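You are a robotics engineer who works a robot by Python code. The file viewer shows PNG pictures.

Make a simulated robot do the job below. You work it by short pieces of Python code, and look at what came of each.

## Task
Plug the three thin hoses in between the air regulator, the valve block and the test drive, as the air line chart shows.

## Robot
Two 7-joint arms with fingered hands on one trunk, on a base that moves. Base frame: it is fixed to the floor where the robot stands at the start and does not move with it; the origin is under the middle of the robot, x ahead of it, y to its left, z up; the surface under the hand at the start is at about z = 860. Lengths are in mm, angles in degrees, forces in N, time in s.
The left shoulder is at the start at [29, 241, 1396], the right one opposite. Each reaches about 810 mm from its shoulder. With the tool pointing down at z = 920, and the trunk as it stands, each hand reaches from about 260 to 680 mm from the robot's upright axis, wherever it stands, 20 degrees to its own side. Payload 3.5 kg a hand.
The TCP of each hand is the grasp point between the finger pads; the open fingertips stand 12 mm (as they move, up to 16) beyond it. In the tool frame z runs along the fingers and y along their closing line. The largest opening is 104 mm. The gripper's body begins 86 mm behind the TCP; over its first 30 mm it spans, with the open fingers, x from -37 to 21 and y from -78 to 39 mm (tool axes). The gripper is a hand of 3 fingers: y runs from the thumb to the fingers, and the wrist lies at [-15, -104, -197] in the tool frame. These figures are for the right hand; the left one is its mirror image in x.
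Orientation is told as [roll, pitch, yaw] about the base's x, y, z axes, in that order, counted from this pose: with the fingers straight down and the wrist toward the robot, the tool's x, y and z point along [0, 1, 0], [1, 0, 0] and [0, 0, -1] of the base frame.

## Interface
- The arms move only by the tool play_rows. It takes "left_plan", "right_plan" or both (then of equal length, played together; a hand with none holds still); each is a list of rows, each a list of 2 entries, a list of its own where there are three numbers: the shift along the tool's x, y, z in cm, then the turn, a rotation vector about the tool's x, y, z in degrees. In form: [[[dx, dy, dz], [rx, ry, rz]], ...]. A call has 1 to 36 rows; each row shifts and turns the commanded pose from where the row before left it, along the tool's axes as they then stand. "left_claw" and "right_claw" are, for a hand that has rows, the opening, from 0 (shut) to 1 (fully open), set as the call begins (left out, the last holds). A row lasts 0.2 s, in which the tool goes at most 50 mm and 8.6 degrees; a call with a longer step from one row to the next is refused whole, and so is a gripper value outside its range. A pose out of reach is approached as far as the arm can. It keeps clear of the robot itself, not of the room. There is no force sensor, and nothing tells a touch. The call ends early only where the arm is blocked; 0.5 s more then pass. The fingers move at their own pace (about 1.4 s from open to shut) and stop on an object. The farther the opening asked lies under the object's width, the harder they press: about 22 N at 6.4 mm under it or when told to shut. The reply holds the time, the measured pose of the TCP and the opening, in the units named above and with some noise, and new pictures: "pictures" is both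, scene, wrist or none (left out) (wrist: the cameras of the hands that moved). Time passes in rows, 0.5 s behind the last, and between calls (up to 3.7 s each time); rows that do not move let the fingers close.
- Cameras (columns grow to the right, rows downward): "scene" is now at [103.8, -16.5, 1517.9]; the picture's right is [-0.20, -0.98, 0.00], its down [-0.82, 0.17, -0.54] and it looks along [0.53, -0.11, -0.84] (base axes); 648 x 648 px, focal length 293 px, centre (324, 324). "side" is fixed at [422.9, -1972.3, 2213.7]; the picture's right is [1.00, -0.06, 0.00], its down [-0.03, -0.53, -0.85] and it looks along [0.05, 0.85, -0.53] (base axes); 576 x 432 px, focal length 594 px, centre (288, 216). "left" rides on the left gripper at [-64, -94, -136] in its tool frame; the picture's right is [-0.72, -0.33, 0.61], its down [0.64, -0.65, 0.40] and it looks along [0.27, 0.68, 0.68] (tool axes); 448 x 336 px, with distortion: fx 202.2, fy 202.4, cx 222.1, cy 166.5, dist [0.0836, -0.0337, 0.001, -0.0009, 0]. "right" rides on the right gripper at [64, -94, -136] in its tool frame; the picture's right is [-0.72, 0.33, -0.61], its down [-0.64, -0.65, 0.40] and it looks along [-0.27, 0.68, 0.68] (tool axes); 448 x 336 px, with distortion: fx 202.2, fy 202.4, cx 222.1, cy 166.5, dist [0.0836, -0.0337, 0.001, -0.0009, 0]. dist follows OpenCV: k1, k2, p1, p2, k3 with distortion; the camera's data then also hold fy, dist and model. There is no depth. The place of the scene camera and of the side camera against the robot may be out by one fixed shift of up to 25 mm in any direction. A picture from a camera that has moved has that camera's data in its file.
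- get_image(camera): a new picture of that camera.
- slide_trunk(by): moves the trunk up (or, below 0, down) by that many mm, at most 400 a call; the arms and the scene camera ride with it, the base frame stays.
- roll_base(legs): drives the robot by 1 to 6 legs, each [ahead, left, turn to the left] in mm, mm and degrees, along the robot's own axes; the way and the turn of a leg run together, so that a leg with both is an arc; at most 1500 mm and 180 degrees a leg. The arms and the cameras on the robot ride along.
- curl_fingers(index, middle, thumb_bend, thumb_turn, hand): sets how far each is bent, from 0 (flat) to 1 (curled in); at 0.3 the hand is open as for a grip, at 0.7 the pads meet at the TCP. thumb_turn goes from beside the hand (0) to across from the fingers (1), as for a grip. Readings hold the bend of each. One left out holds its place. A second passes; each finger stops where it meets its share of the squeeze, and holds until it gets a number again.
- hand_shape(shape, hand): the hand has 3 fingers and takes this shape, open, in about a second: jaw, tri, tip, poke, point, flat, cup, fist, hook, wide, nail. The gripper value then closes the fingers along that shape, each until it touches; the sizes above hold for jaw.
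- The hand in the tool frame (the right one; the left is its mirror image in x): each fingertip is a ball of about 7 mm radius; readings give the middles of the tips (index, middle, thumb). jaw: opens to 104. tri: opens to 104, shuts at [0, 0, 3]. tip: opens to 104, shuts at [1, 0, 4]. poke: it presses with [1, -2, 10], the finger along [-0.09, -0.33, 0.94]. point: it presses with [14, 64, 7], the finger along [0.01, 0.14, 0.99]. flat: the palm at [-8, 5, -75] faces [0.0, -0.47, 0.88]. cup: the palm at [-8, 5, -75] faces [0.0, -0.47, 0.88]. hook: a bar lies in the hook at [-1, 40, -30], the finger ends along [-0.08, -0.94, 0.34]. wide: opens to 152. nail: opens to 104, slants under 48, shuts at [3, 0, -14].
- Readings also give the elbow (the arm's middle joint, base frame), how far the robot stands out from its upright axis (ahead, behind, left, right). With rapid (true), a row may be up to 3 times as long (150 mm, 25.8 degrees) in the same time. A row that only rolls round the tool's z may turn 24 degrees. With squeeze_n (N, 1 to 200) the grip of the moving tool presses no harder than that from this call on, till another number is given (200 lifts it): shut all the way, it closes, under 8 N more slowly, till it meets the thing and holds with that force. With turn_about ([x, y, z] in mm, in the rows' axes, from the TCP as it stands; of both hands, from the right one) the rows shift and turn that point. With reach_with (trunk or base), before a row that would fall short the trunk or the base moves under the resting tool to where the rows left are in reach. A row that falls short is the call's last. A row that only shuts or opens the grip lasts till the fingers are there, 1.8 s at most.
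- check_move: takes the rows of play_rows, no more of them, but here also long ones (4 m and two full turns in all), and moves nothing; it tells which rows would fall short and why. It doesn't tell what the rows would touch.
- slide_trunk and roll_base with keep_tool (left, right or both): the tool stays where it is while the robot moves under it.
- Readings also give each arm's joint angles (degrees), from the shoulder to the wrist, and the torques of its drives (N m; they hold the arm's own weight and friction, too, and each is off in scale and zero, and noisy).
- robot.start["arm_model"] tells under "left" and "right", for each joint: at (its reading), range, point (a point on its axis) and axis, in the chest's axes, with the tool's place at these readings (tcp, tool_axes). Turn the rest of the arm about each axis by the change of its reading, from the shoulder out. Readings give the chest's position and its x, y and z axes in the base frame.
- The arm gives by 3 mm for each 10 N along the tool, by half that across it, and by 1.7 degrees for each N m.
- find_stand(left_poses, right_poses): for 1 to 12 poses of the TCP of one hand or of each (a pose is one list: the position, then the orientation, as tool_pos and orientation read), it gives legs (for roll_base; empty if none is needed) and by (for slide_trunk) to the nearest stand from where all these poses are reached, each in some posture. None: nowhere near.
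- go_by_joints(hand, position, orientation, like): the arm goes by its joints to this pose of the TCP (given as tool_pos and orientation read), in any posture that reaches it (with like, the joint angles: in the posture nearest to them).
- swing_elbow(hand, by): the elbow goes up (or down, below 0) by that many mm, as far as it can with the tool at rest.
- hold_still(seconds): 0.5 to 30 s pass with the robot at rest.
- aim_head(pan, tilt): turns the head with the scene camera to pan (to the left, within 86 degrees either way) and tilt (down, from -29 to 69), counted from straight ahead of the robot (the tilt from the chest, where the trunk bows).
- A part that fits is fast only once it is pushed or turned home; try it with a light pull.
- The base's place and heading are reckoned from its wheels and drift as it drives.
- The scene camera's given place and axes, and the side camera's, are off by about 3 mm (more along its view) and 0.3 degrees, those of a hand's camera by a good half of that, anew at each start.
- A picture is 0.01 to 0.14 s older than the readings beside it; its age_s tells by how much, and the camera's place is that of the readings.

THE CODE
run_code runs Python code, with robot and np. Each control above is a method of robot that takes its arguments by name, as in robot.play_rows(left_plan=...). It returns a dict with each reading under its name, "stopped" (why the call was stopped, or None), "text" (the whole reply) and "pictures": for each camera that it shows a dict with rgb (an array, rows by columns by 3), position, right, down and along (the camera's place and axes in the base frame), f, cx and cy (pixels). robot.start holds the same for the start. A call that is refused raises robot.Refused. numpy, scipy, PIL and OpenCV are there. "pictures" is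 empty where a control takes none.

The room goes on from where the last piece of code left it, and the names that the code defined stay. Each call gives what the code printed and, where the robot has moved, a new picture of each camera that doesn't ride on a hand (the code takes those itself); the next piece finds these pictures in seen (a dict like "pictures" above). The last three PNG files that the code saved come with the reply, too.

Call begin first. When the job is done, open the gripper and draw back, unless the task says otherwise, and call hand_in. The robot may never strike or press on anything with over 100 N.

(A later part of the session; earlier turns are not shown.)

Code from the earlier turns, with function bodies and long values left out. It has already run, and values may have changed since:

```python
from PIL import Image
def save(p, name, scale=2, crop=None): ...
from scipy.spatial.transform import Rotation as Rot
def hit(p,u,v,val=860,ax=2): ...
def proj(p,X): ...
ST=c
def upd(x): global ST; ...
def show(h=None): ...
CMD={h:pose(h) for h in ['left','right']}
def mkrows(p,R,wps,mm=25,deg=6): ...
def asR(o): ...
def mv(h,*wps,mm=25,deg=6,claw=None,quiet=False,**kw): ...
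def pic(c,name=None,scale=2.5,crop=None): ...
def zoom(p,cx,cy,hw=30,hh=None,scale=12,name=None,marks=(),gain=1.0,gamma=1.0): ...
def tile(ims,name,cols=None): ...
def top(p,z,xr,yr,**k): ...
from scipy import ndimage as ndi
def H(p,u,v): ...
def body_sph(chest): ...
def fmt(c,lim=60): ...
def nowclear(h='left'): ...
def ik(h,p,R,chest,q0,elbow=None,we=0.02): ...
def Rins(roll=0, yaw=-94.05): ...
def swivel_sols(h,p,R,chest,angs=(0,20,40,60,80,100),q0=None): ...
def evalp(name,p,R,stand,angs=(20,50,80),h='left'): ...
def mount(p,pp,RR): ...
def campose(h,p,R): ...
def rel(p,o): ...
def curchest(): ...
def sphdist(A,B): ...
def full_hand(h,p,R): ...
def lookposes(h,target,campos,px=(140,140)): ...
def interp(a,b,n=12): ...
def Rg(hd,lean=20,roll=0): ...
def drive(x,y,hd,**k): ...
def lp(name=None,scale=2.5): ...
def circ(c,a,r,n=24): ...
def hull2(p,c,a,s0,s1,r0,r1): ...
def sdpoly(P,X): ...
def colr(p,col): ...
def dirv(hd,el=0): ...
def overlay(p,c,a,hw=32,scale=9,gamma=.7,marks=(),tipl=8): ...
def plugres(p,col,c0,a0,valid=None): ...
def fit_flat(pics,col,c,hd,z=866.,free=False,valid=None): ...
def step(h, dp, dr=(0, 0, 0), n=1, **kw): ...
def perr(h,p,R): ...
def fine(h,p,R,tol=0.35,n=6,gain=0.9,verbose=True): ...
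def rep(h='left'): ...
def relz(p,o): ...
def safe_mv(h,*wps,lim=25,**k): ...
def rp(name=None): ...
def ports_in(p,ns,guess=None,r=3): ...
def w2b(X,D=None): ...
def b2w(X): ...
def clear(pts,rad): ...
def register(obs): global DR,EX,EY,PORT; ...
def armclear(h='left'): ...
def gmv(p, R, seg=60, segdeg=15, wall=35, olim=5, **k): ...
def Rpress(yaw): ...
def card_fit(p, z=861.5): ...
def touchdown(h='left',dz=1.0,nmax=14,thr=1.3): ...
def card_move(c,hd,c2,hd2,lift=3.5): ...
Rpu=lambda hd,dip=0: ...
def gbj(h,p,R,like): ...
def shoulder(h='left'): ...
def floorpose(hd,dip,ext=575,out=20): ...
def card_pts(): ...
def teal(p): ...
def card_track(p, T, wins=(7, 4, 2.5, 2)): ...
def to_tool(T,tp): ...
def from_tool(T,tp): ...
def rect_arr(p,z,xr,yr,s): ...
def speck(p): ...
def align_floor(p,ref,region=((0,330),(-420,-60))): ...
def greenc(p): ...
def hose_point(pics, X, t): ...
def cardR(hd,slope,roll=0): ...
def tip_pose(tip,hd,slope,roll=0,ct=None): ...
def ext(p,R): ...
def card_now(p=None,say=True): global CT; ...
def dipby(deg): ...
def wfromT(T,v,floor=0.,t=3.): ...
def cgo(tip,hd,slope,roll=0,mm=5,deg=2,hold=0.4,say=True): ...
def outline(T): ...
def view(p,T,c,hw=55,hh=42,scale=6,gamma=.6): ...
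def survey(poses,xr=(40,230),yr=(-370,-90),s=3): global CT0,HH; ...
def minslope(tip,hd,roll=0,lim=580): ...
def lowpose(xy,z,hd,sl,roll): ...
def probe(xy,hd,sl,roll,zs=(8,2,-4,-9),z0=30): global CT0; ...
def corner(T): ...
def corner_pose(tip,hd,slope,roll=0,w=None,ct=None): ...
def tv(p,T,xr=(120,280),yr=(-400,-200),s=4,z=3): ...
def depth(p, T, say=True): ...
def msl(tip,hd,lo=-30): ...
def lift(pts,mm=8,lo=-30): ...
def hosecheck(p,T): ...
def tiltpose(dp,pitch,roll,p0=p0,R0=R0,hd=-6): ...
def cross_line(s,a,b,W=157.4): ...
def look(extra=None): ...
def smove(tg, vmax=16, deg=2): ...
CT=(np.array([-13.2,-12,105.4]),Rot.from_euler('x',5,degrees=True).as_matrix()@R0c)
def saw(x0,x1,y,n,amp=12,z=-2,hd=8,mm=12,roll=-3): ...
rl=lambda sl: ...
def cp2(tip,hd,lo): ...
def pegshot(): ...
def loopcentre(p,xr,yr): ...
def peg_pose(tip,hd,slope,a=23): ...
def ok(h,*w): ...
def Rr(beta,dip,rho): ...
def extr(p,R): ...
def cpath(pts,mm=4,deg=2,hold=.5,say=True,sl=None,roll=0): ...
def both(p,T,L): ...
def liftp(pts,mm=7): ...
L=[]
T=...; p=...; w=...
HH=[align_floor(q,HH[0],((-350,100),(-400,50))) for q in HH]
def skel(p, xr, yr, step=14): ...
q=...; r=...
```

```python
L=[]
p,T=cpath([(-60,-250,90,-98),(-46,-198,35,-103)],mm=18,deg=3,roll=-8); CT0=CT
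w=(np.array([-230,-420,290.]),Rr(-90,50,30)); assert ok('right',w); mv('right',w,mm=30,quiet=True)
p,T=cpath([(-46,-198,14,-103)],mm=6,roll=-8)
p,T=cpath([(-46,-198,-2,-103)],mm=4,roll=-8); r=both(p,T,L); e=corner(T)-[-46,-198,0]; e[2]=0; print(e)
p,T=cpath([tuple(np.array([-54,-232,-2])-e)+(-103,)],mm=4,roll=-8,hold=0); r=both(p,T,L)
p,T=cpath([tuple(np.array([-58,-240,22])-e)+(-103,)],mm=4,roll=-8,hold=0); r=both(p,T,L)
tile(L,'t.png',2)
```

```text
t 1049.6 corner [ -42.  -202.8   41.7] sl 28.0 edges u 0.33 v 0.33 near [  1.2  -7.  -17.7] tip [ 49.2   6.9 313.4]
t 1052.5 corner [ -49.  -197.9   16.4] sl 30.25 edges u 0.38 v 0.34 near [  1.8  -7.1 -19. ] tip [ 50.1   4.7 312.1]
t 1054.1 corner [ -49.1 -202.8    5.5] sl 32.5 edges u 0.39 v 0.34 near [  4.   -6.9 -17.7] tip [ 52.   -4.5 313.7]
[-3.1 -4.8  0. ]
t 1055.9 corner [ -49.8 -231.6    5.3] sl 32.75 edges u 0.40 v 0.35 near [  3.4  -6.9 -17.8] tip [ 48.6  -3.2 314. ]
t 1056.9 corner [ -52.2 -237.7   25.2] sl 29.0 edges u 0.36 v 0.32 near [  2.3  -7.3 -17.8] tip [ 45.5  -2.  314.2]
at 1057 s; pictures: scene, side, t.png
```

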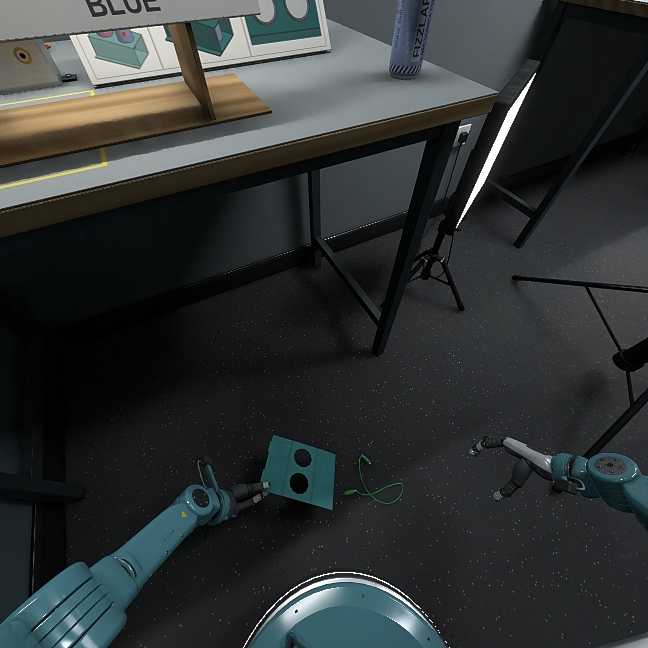

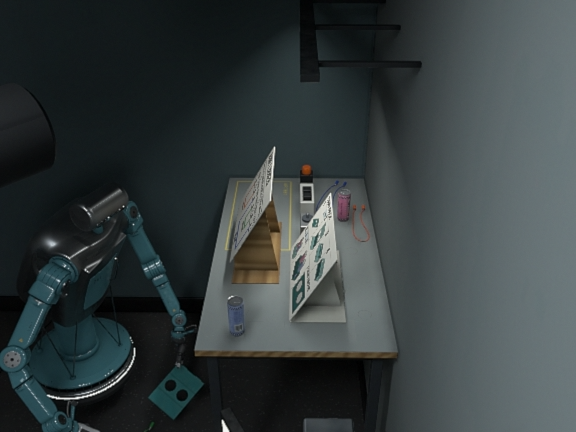

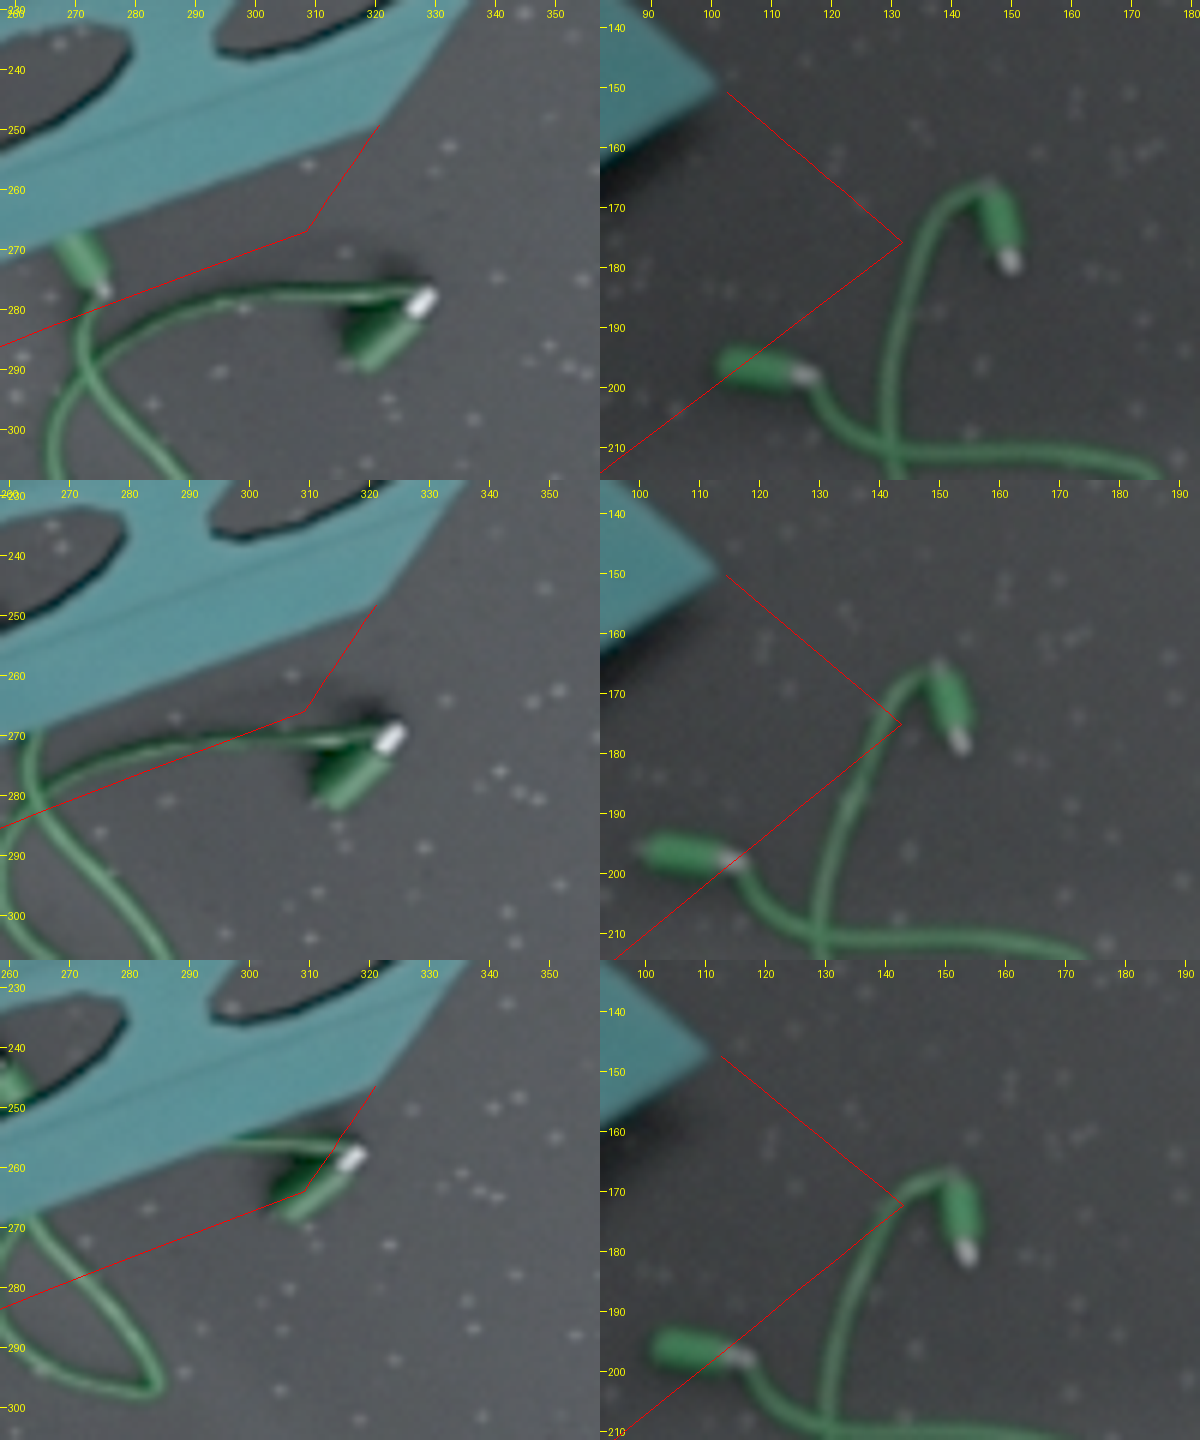

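```python
p,T=cpath([(-30,-200,70,-95),(60,-150,90,-72,24)],mm=18,deg=3); HL=[p]
HR=[]
for P,R in [((-230,-420,200),Rr(-90,55,30)),((-300,-300,170),Rr(-130,62,40)),((-120,-330,170),Rr(-110,70,30)),((-20,-300,230),Rr(-100,80,10))]:
    w=(np.array(P,float),R); print(round(extr(*w)))
    if ok('right',w): mv('right',w,mm=30,deg=6,quiet=True); upd(robot.hold_still(seconds=.5)); HR.append(rp()); print(HR[-1]['position'])
HH=HR[::-1]+HL
HH=[align_floor(q,HH[0],((-350,100),(-450,-50))) for q in HH]
tile([top(q,3,(-210,-10),(-330,-110),s=3,grid=20,gamma=.6) for q in HH],'t.png',3)
pts=[(-155,-215),(-166,-222),(-174,-230),(-181,-238),(-185,-246),(-188,-254),(-189,-262),(-190,-272),(-189,-285),(-184,-298),(-176,-307),(-166,-311),(-158,-303),(-152,-288),(-148,-268),(-146,-245)]
for i,q in enumerate(pts):
    t=np.r_[np.subtract(pts[min(i+1,len(pts)-1)],pts[max(i-1,0)]),0]
    X,n,r=hose_point(HH,(*q,4),t); print(X,n,r)
```

```text
t 1060.5 corner [  63.1 -150.2   92.4] sl 24 edges u 0.35 v 0.18 near [  2.2  -7.2 -17.4] tip [ 46.5   0.7 314.4]
582
[-278.9 -412.   370.1]
532
[-304.7 -253.6  343.1]
549
[-151.4 -267.9  333. ]
522
[ -91.1 -232.4  379.2]
align 80 [ 0. -0.  0. -0. -0.  0.]
align 56 [-0.02 -0.07 -0.42 -0.05 -0.04 -0.13]
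align 42 [ 1.51 -0.37  1.45  0.04 -0.18 -0.17]
align 52 [ 0.7   0.19 -0.54  0.    0.04 -0.09]
align 28 [-0.57 -3.32  0.58 -0.21  0.18 -0.01]
[-153.8 -216.9    4. ] 1 [-0.]
[-163.9 -224.7    2.8] 3 [-0.  0.  0.]
[-172.  -231.9    2.4] 3 [-0.  0.  0.]
[-178.2 -239.9    2.9] 3 [-0.  0.  0.]
[-182.1 -247.3    3.4] 3 [-0.  -0.   0.1]
[-184.9 -254.8    4.5] 3 [ 0.  -0.1  0.1]
[-186.1 -262.3    4.4] 3 [ 0.1 -0.1  0. ]
[-186.5 -272.     3.8] 3 [ 0.  -0.1  0. ]
[-185.1 -284.1    3.1] 3 [ 0. -0. -0.]
[-180.9 -296.1    3. ] 3 [ 0.  -0.1 -0. ]
[-174.3 -304.6    3.7] 4 [-0.  0. -0. -0.]
[-166.3 -309.5    5. ] 4 [-1.4  0.7  1.   0.4]
[-154.3 -305.2    4.9] 3 [ 0.2 -0.  -0.2]
[-149.2 -288.8    7.7] 3 [-0.1  0.1 -0.1]
[-144.5 -268.5    6.8] 3 [-0.1  0.1 -0. ]
[-142.1 -245.3    6.6] 2 [ 0. -0.]
at 1070 s; pictures: scene, side, t.png
```

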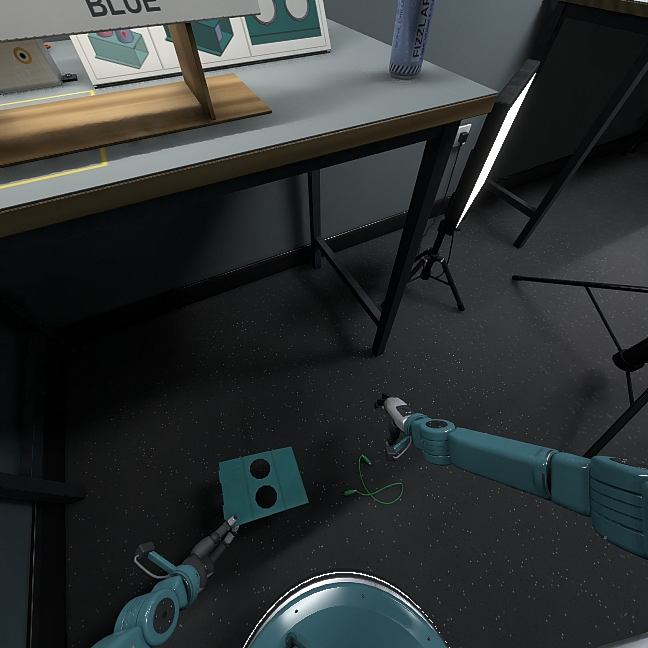

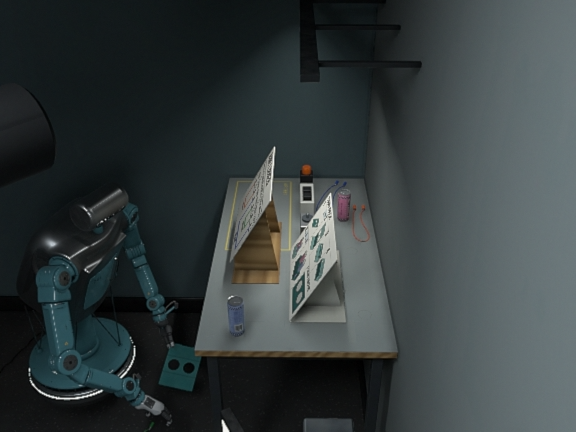

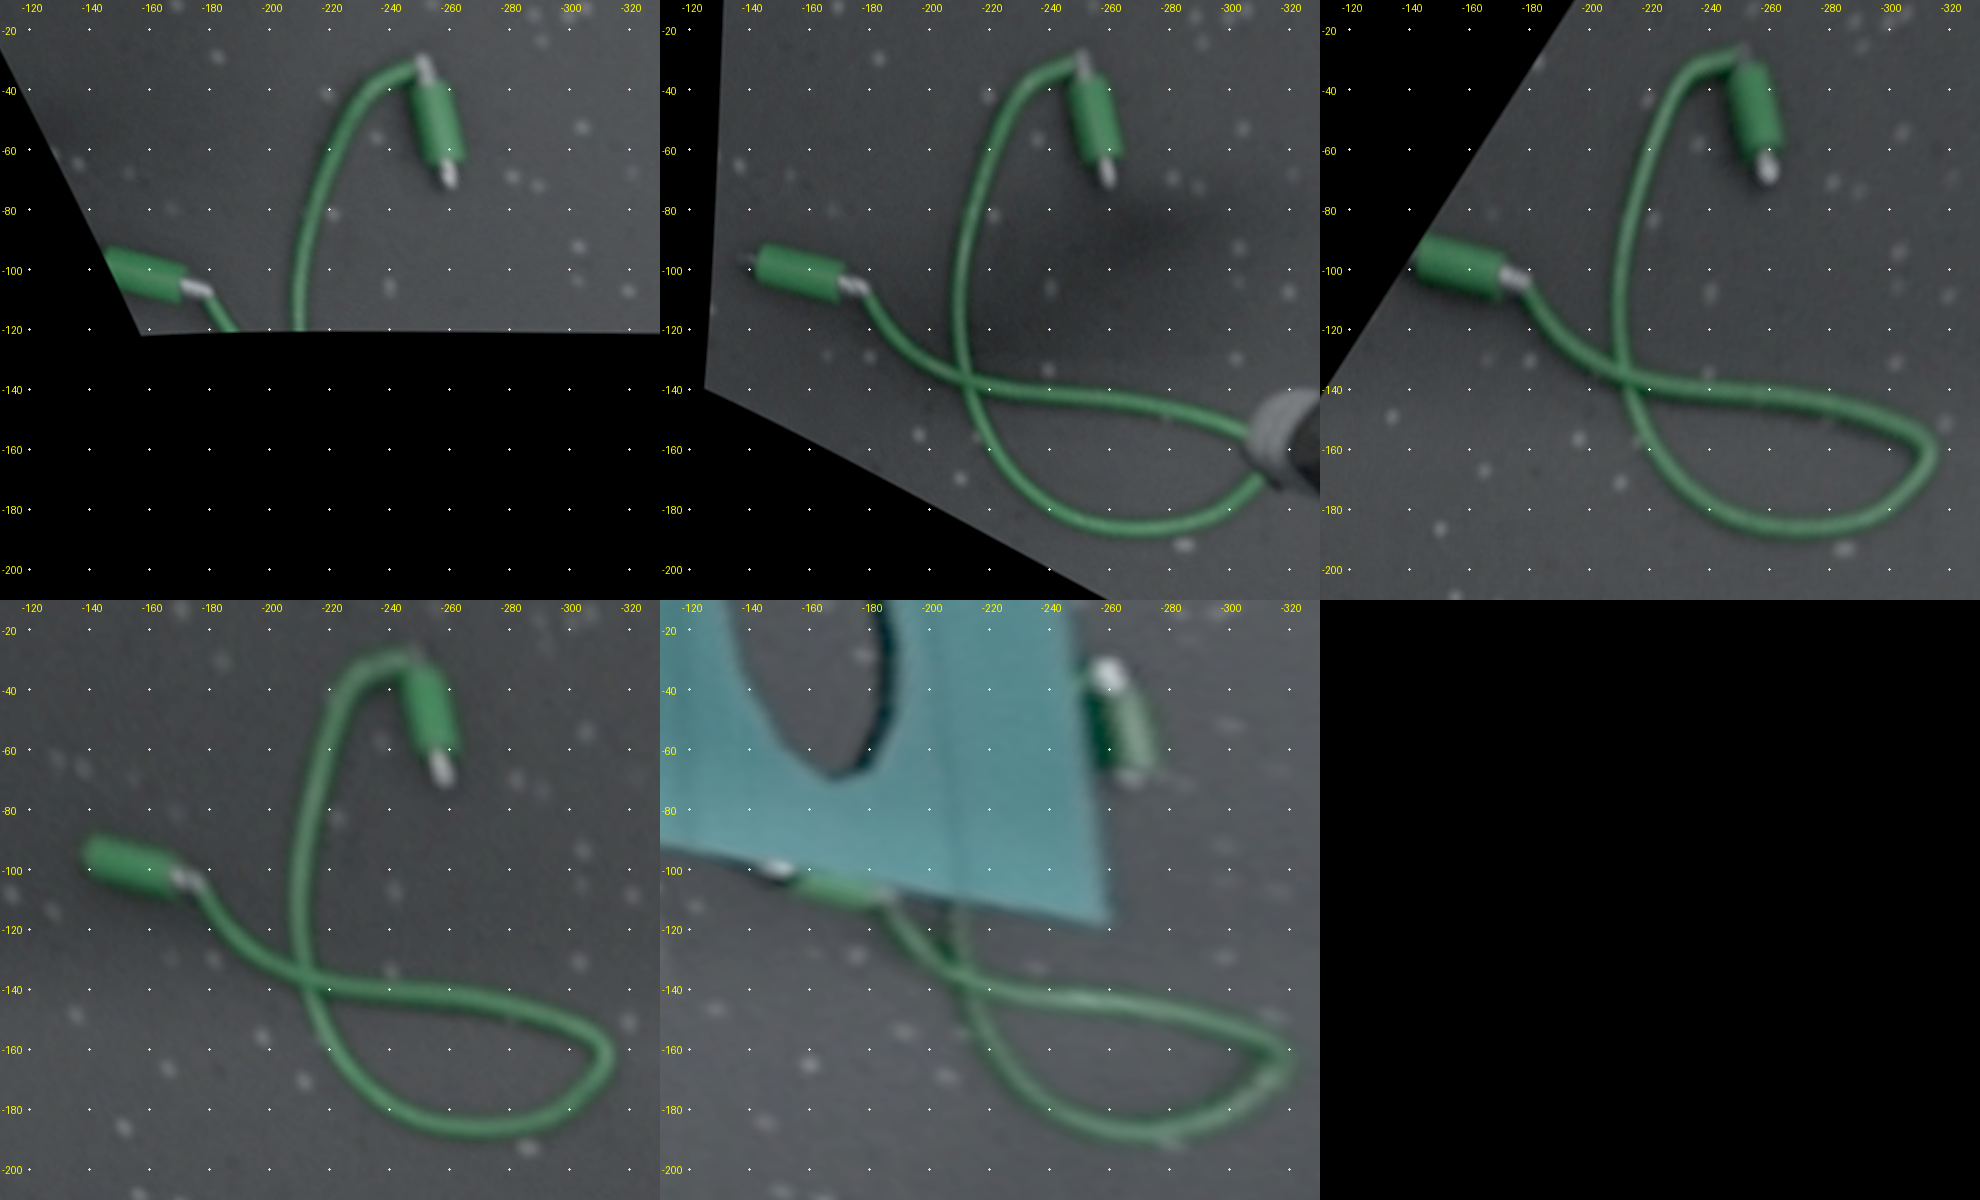

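```python
s=pic('scene'); print('tripod foot',hit(s,553,490,10),'table leg',hit(s,378,353,0),'left leg',hit(s,82,492,0), 'plate rim',[hit(s,345,574,z) for z in (40,70,100)])
print(ST['robot x, y, heading'])
w=(np.array([-230,-420,290.]),Rr(-90,50,30)); assert ok('right',w); mv('right',w,mm=30,quiet=True)
sd=pic('side'); m=proj(sd,(-300,0,100)); zoom(sd,m[0],m[1]-10,70,50,scale=9,gamma=.6,name='t.png',marks=[proj(sd,np.array([-437,66,z])+240*dirv(-60)) for z in (0,50,100,150)])
```

```text
tripod foot [-391.6 -697.1   10. ] table leg [ 250.9 -512.2   -0. ] left leg [287.6 543.3   0. ] plate rim [array([-252. ,  -52.4,   40. ]), array([-248.6,  -52.4,   70. ]), array([-245.3,  -52.4,  100. ])]
[-437.3, 66.3, -18.8]
at 1072 s; pictures: scene, side, t.png
```

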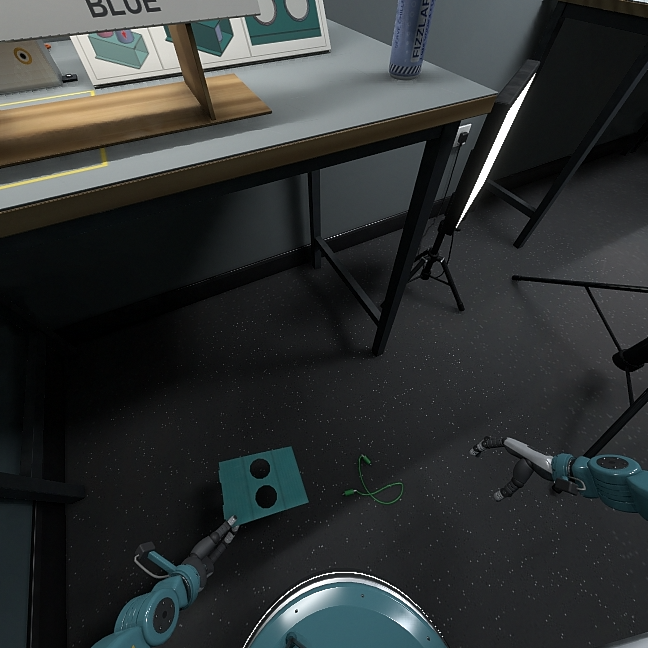

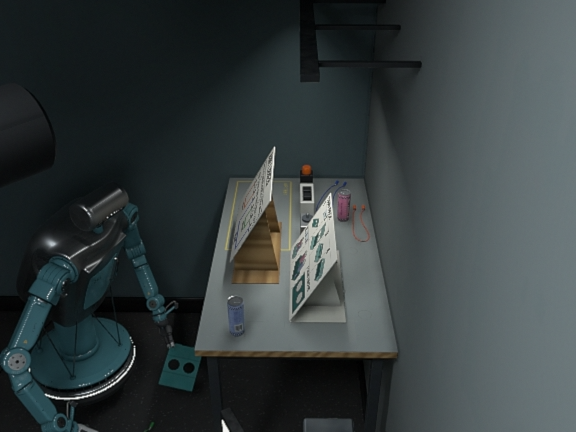

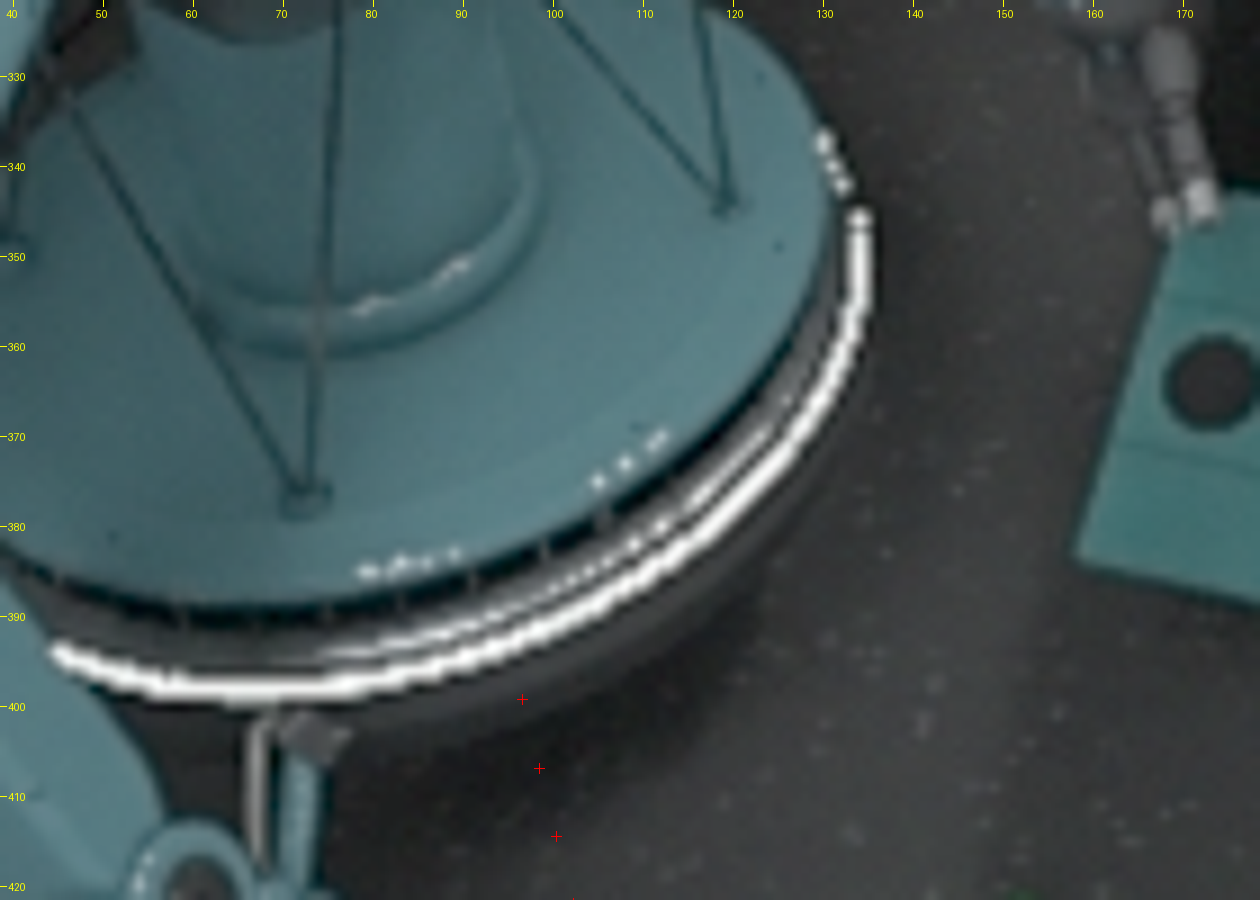

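```python
import inspect
show()
s=pic('scene'); l=lp(); r=rp(); sd=pic('side')
save(Image.fromarray(s['rgb']).resize((1100,1100)),'a.png') if False else None
```

```text
left [-29.2, 130.1, 210.5] [-2.4, 68.2, 114.8] w 0.0 q [11.1, 25.4, -38.5, 64.5, -122.0, 6.9, -53.9] elb [-201.1, 357.9, 623.7]
right [-231.5, -420.3, 289.5] [36.0, 18.6, -23.8] w 84.1 q [11.4, 54.4, -34.4, 64.4, 142.7, -29.4, -51.8] elb [-441.8, -437.1, 708.4]
 base [-437.3, 66.3, -18.8] chest [-273.8, 8.9, 906.0] [0.8334, -0.2839, -0.4741] out [427.0, 240.0, 428.0, 569.0] t 1072.3
at 1072 s; pictures: none, as the robot has not moved
```

```python
save(s,'a.png',scale=1.7)
tile([Image.fromarray(l['rgb']).resize((896,672),Image.LANCZOS),Image.fromarray(r['rgb']).resize((896,672),Image.LANCZOS)],'b.png')
save(sd,'c.png',scale=2)
```

```text
at 1072 s; pictures: a.png, b.png, c.png
```

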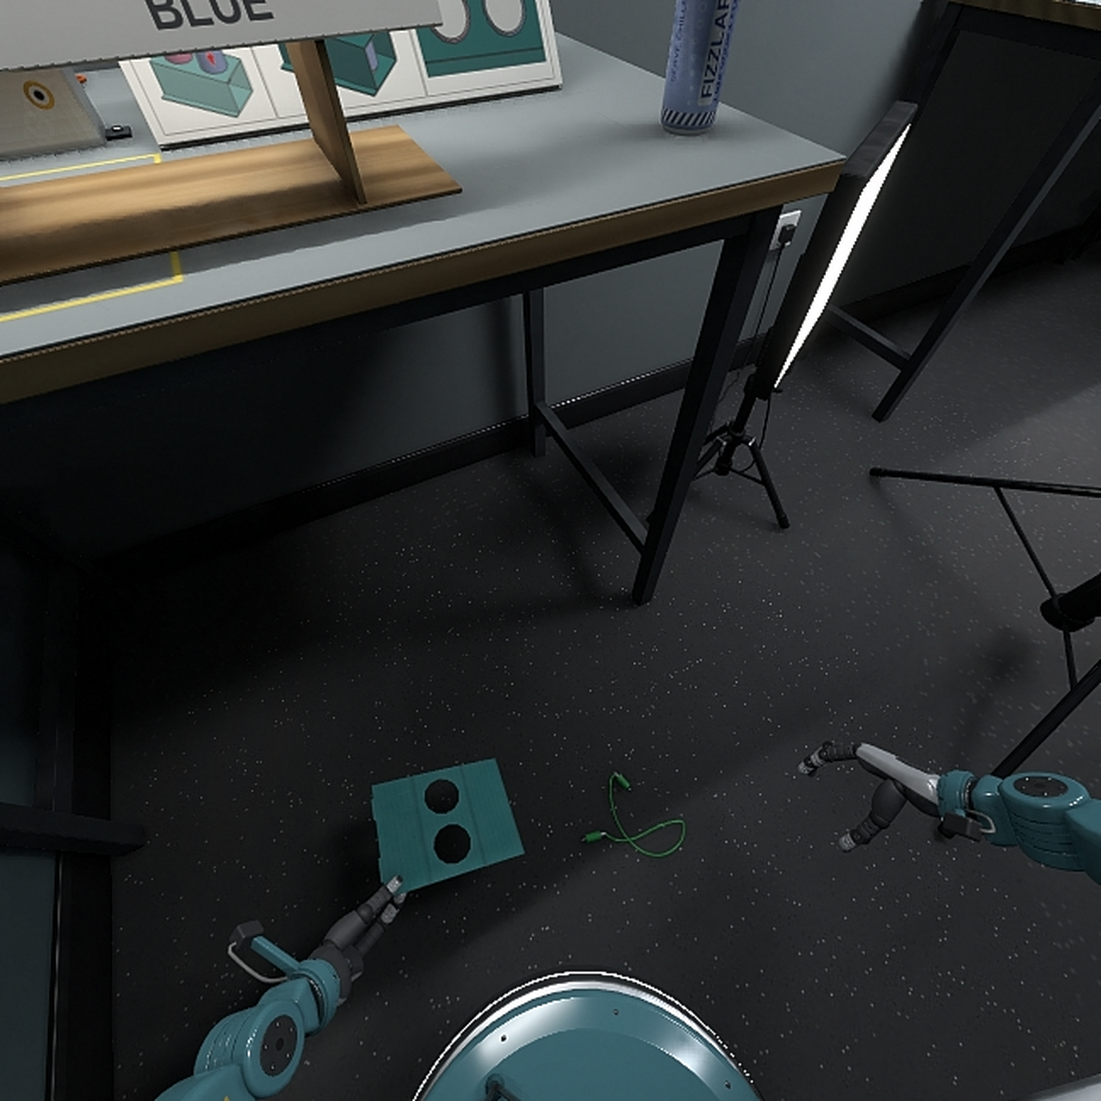

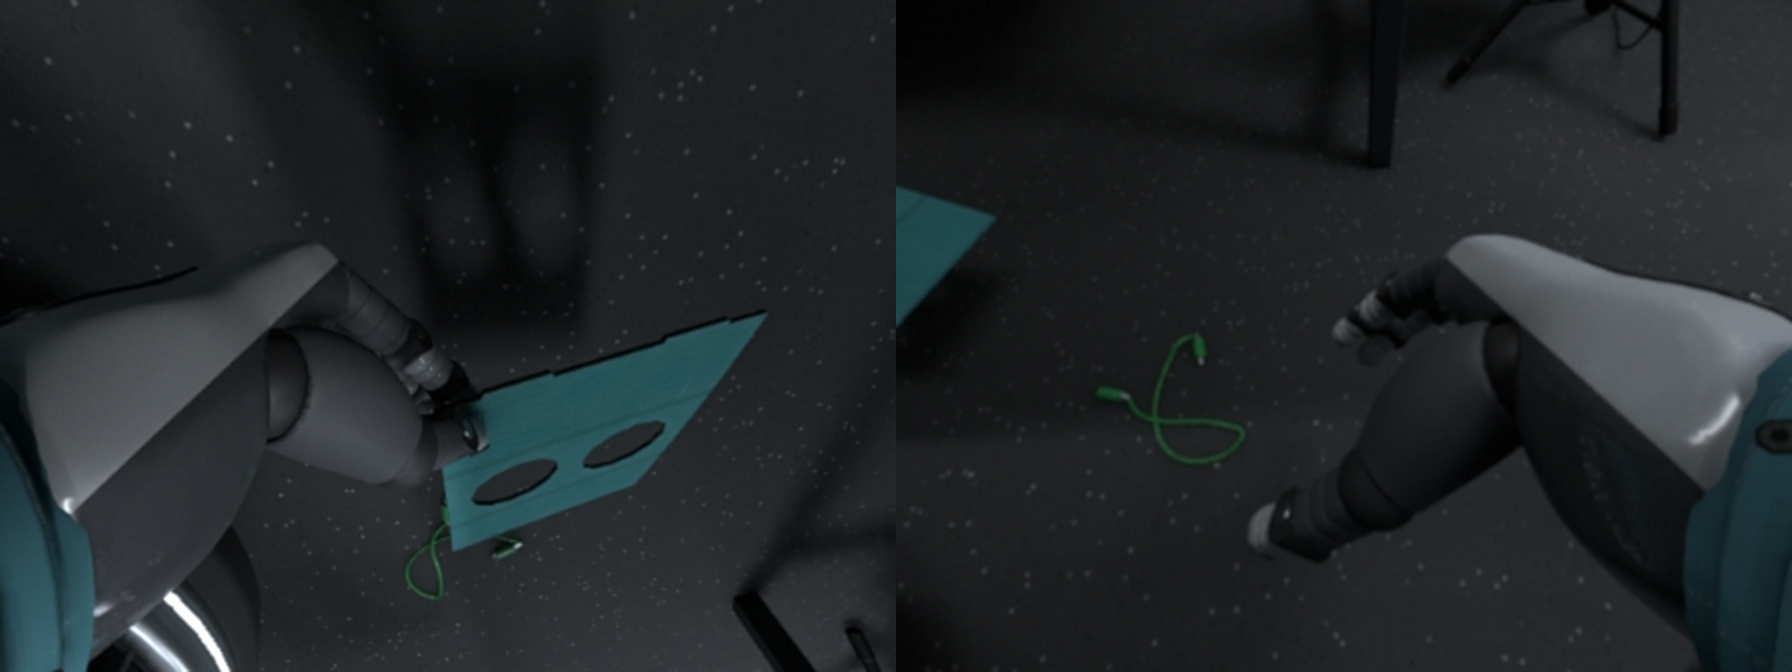

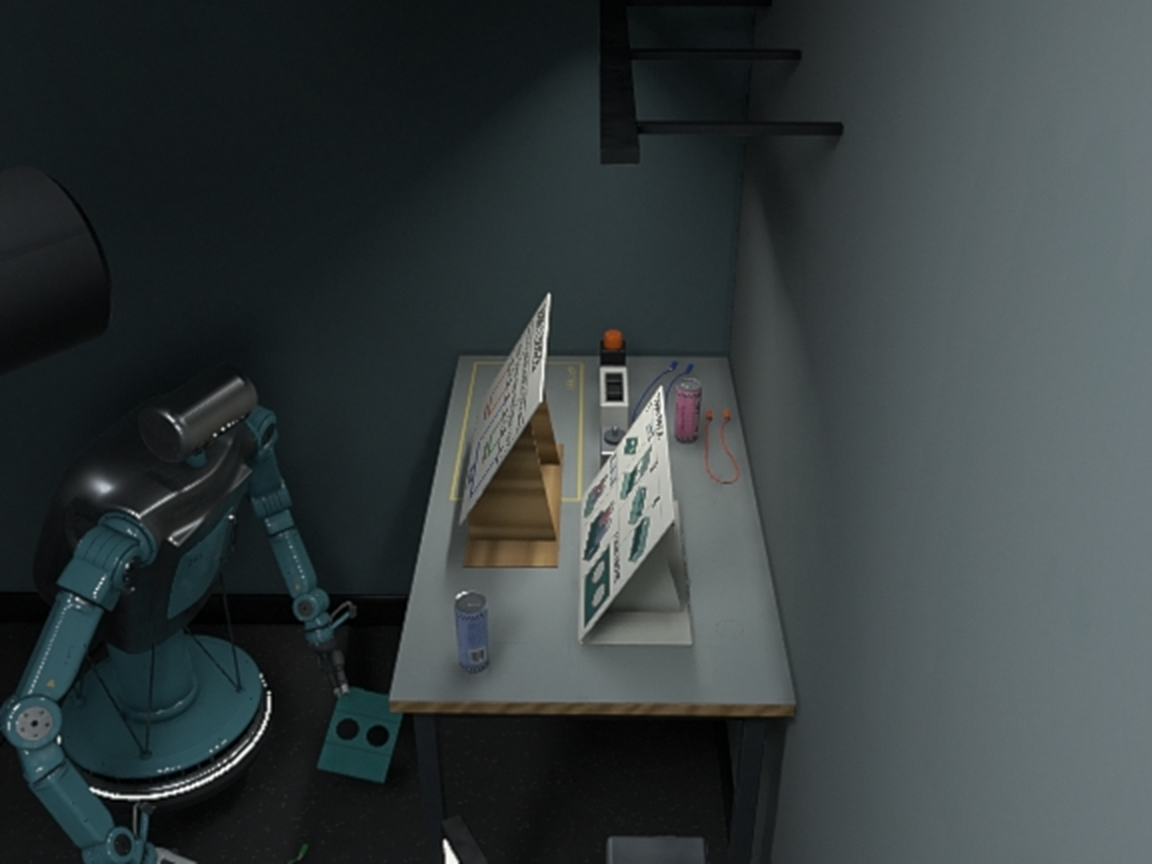

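```python
im1=top(r,3,(20,-240),(-100,-360),s=3,grid=20,gamma=.6); im2=top(l,3,(20,-240),(-100,-360),s=3,grid=20,gamma=.6)
tile([im1,im2],'a.png')
p,T=card_now(); print(CT0[0],CT[0],np.degrees(Rot.from_matrix(CT[1]@CT0[1].T).as_rotvec()))
for tip in [(-165,-290,0),(-100,-340,0),(-20,-330,0)]:
    print(tip,[(hd,sl,round(ext(*peg_pose(tip,hd,sl)))) for hd in(-110,-90,-70) for sl in (55,70,85)])
```

```text
t 1072.3 near [  2.   -8.1 -16.8] far [ -5.7   5.8 240.9] TIP [ 77.8 -64.  115.9] slope 25.4 ny -0.41 107 0.27 ext 522
[ -1.7  -2.2 111.3] [ -1.8  -1.2 112.1] [-1.  -0.4  1.3]
(-165, -290, 0) [(-110, 55, 516), (-110, 70, 564), (-110, 85, 662), (-90, 55, 528), (-90, 70, 583), (-90, 85, 686), (-70, 55, 565), (-70, 70, 612), (-70, 85, 705)]
(-100, -340, 0) [(-110, 55, 551), (-110, 70, 601), (-110, 85, 699), (-90, 55, 554), (-90, 70, 618), (-90, 85, 724), (-70, 55, 586), (-70, 70, 644), (-70, 85, 746)]
(-20, -330, 0) [(-110, 55, 562), (-110, 70, 604), (-110, 85, 694), (-90, 55, 554), (-90, 70, 615), (-90, 85, 720), (-70, 55, 575), (-70, 70, 638), (-70, 85, 744)]
at 1072 s; pictures: a.png
```

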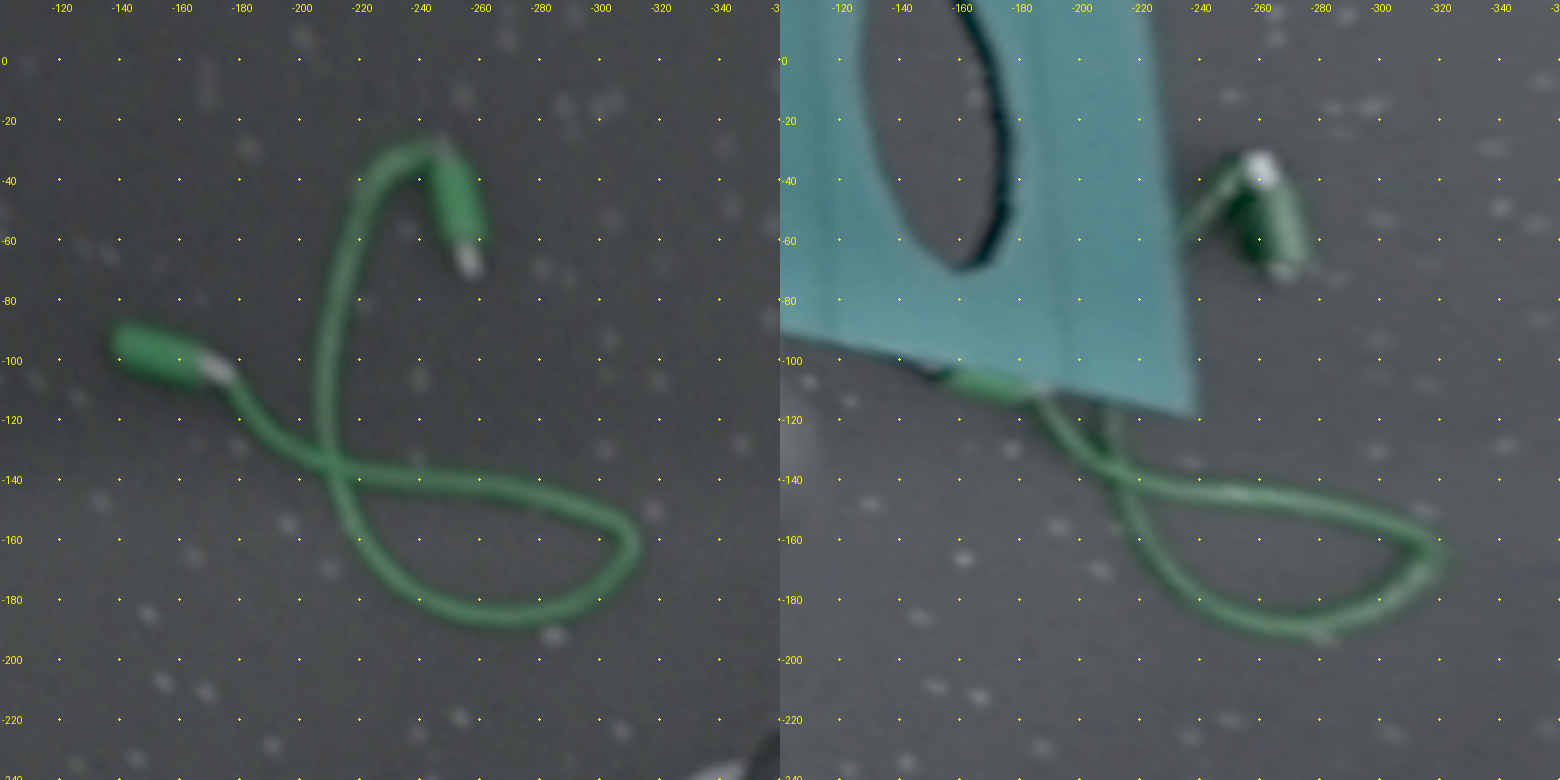

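```python
drive(-400,-20,-30)
p,T=card_now(); CT0=CT; r=rp()
tile([top(r,3,(20,-240),(-100,-360),s=3,grid=20,gamma=.6),tv(p,T,(20,-240),(-100,-360),s=3)],'a.png')
print(shoulder('left'),shoulder('right'))
for tip in [(-162,-285,0),(-80,-350,0),(10,-400,0)]:
    print(tip,[(hd,sl,round(ext(*peg_pose(tip,hd,sl)))) for hd in(-130,-115,-100) for sl in (60,70,80)])
```

```text
left [14.1, -38.3, 210.6] [-2.2, 68.2, 103.7] w 0.0 q [11.1, 25.4, -38.5, 64.5, -122.0, 6.9, -53.9] elb [-111.2, 218.8, 622.5]
right [-291.0, -539.8, 288.7] [36.1, 18.7, -35.1] w 84.1 q [11.6, 54.4, -34.6, 64.5, 142.6, -29.2, -51.7] elb [-504.2, -514.4, 707.4]
 base [-396.9, -24.1, -30.1] chest [-251.5, -109.5, 905.1] [0.7624, -0.4405, -0.4741] out [427.0, 240.0, 428.0, 568.0] t 1073.7
t 1073.7 near [  2.8  -7.6 -17.2] far [ -5.6   6.3 240.5] TIP [  80.7 -249.1  115.6] slope 25.4 ny -0.43 107 0.25 ext 521
[-116.1   90.   895.7] [-356.7 -326.5  895.7]
(-162, -285, 0) [(-130, 60, 450), (-130, 70, 463), (-130, 80, 506), (-115, 60, 448), (-115, 70, 469), (-115, 80, 519), (-100, 60, 457), (-100, 70, 481), (-100, 80, 532)]
(-80, -350, 0) [(-130, 60, 489), (-130, 70, 501), (-130, 80, 540), (-115, 60, 478), (-115, 70, 502), (-115, 80, 553), (-100, 60, 478), (-100, 70, 510), (-100, 80, 567)]
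(10, -400, 0) [(-130, 60, 541), (-130, 70, 548), (-130, 80, 581), (-115, 60, 520), (-115, 70, 544), (-115, 80, 592), (-100, 60, 512), (-100, 70, 547), (-100, 80, 606)]
at 1074 s; pictures: scene, side, a.png
```

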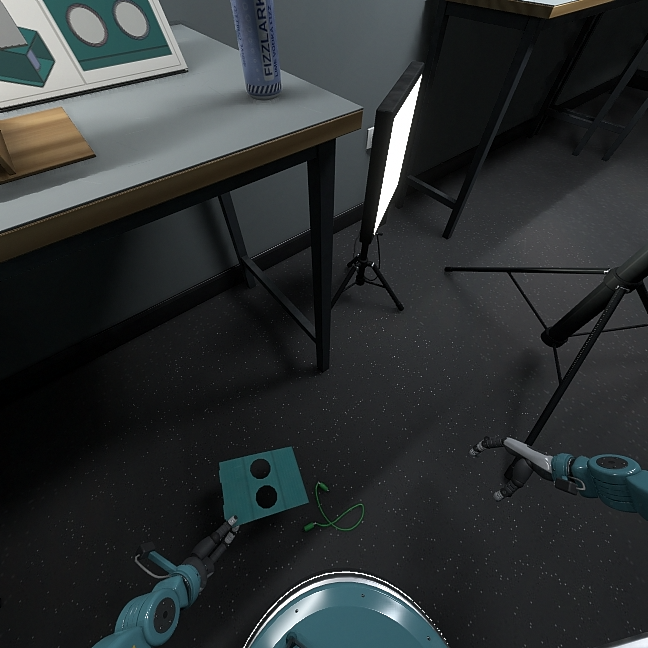

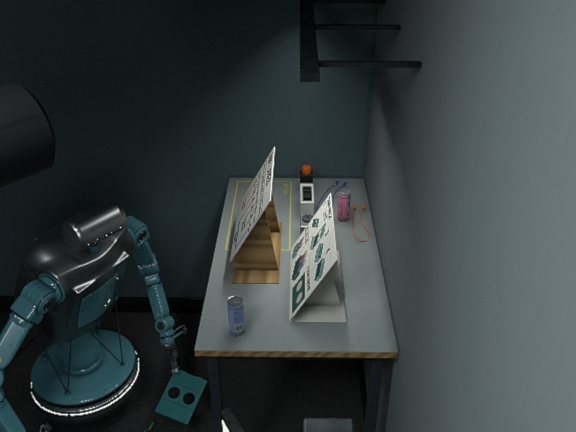

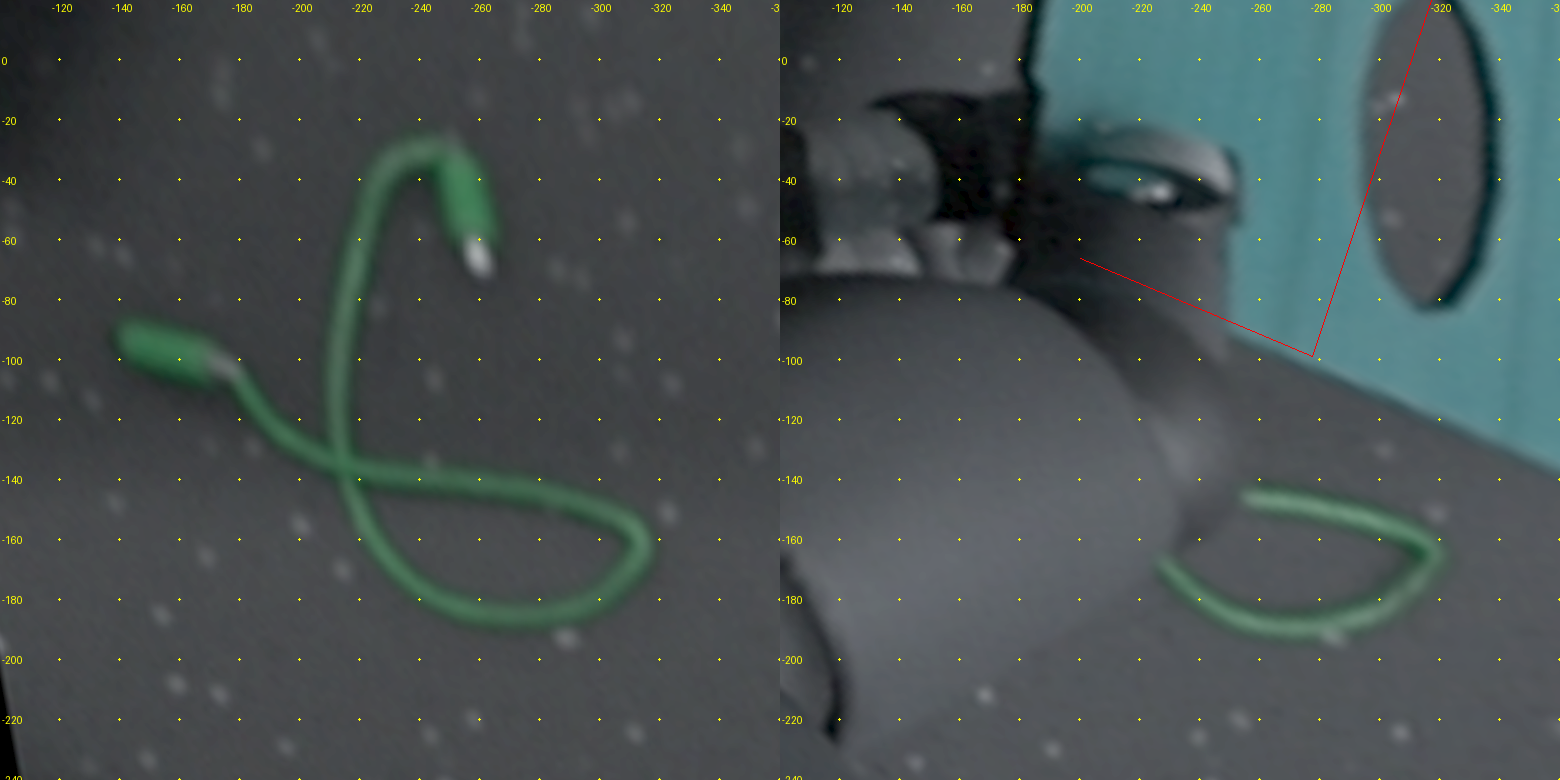

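```python
A=peg_pose((-100,-290,90),-100,55); B=peg_pose((-162,-286,35),-115,72)
print(A[0],B[0],ok('left',A,B,peg_pose((-162,-286,-3),-115,72),peg_pose((-80,-350,-3),-115,72),peg_pose((10,-400,-3),-112,70)))
```

```text
left hand would fall short: row 2, 3, 4, 5, 6, 7, 8, 9 (row 2: the arm would meet the robot's body; short by 4.0 mm and 1.0 degrees; another posture of the arm reaches the last pose; with reach_with the robot looks for a
[ -90.3 -100.7  345.2] [-138.7 -180.7  334. ] False
at 1074 s; pictures: scene, side
```

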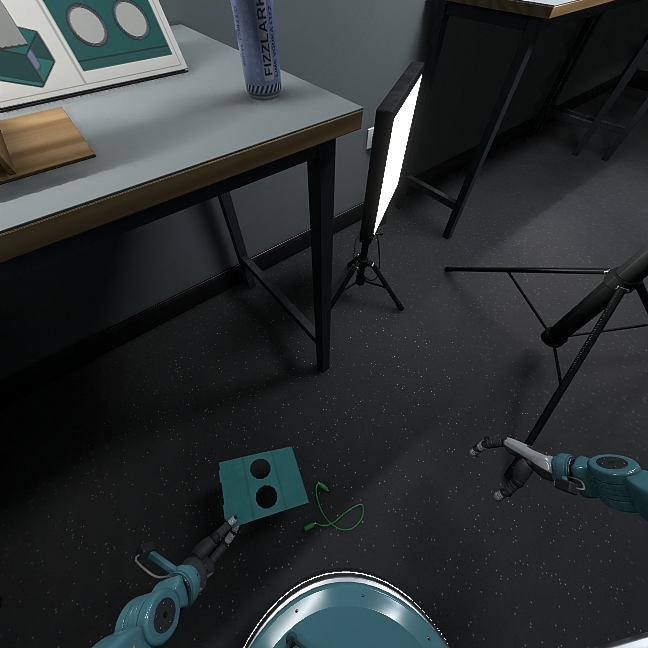

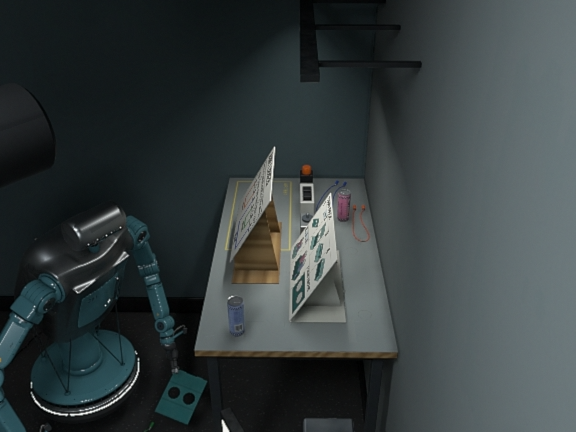

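```python
def chk2(*w,h='left'):
    p_,R_=CMD[h]; rows,_,_=mkrows(p_,R_,[(a[0],asR(a[1])) for a in w],45,8)
    t=robot.check_move(**{h+'_plan':rows})['text']
    return 'OK' if 'every row is in reach' in t else (str(len(rows))+' '+t[27:150])
for hd in (-130,-115,-100,-85):
    for sl in (55,65,78):
        A=peg_pose((-40,-330,80),hd,sl); B=peg_pose((-162,-286,35),hd,sl); C=peg_pose((-162,-286,-3),hd,sl)
        print(hd,sl,B[0],chk2(A,B,C))
```

```text
-130 55 [ -59.  -126.9  290.2] OK
-130 65 [ -89.3 -163.   319. ] 13  row 3, 4, 5, 6, 7, 8, 9, 10, 11, 12, 13 (row 3: joint 5 at its end (1 is at the shoulder); short by 14.0 mm and 4.0 degree
-130 78 [-132.7 -214.7  343.4] 14  row 3, 4, 5, 6, 7, 8, 9, 10, 11, 12, 13, 14 (row 3: joint 5 at its end (1 is at the shoulder); short by 29.0 mm and 7.0 de
-115 55 [-103.7 -105.6  290.2] 11  row 3, 4, 5, 6, 7, 8, 9, 10 (row 3: joint 5 at its end (1 is at the shoulder); short by 14.0 mm and 3.0 degrees; another p
-115 65 [-123.6 -148.4  319. ] 12  row 3, 4, 5, 6, 7, 8, 9, 10, 11, 12 (row 3: joint 5 at its end (1 is at the shoulder); short by 30.0 mm and 7.0 degrees; a
-115 78 [-152.1 -209.5  343.4] 13  row 2, 3, 4, 5, 6, 7, 8, 9, 10, 11, 12, 13 (row 2: the arm would meet the robot's body; short by 13.0 mm and 3.0 degrees; 
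-100 55 [-152.3  -96.7  290.2] 10  row 2, 3, 4, 5, 6, 7, 8, 9 (row 2: joint 5 at its end (1 is at the shoulder); short by 7.0 mm and 1.0 degrees; no clear po
-100 65 [-160.5 -143.1  319. ] 11  row 2, 3, 4, 5, 6, 7, 8, 9, 10, 11 (row 2: the arm would meet the robot's body; short by 15.0 mm and 3.0 degrees; no clear
-100 78 [-172.2 -209.6  343.4] 12  row 2, 3, 4, 5, 6, 7, 8, 9, 10, 11, 12 (row 2: joint 5 at its end (1 is at the shoulder); short by 27.0 mm and 5.0 degrees
-85 55 [-201.7 -100.6  290.2] 10  row 2, 3, 4, 5, 9, 10 (row 2: the arm would meet the robot's body; short by 15.0 mm and 2.0 degrees; no clear posture reac
-85 65 [-197.6 -147.6  319. ] 11  row 2, 3, 4, 5, 6, 10, 11 (row 2: the arm would meet the robot's body; short by 22.0 mm and 4.0 degrees; no clear posture 
-85 78 [-191.7 -214.8  343.4] 12  row 2, 3, 4, 5, 6, 7, 9, 10, 11, 12 (row 2: joint 5 at its end (1 is at the shoulder); short by 30.0 mm and 5.0 degrees; a
at 1074 s; pictures: scene, side
```

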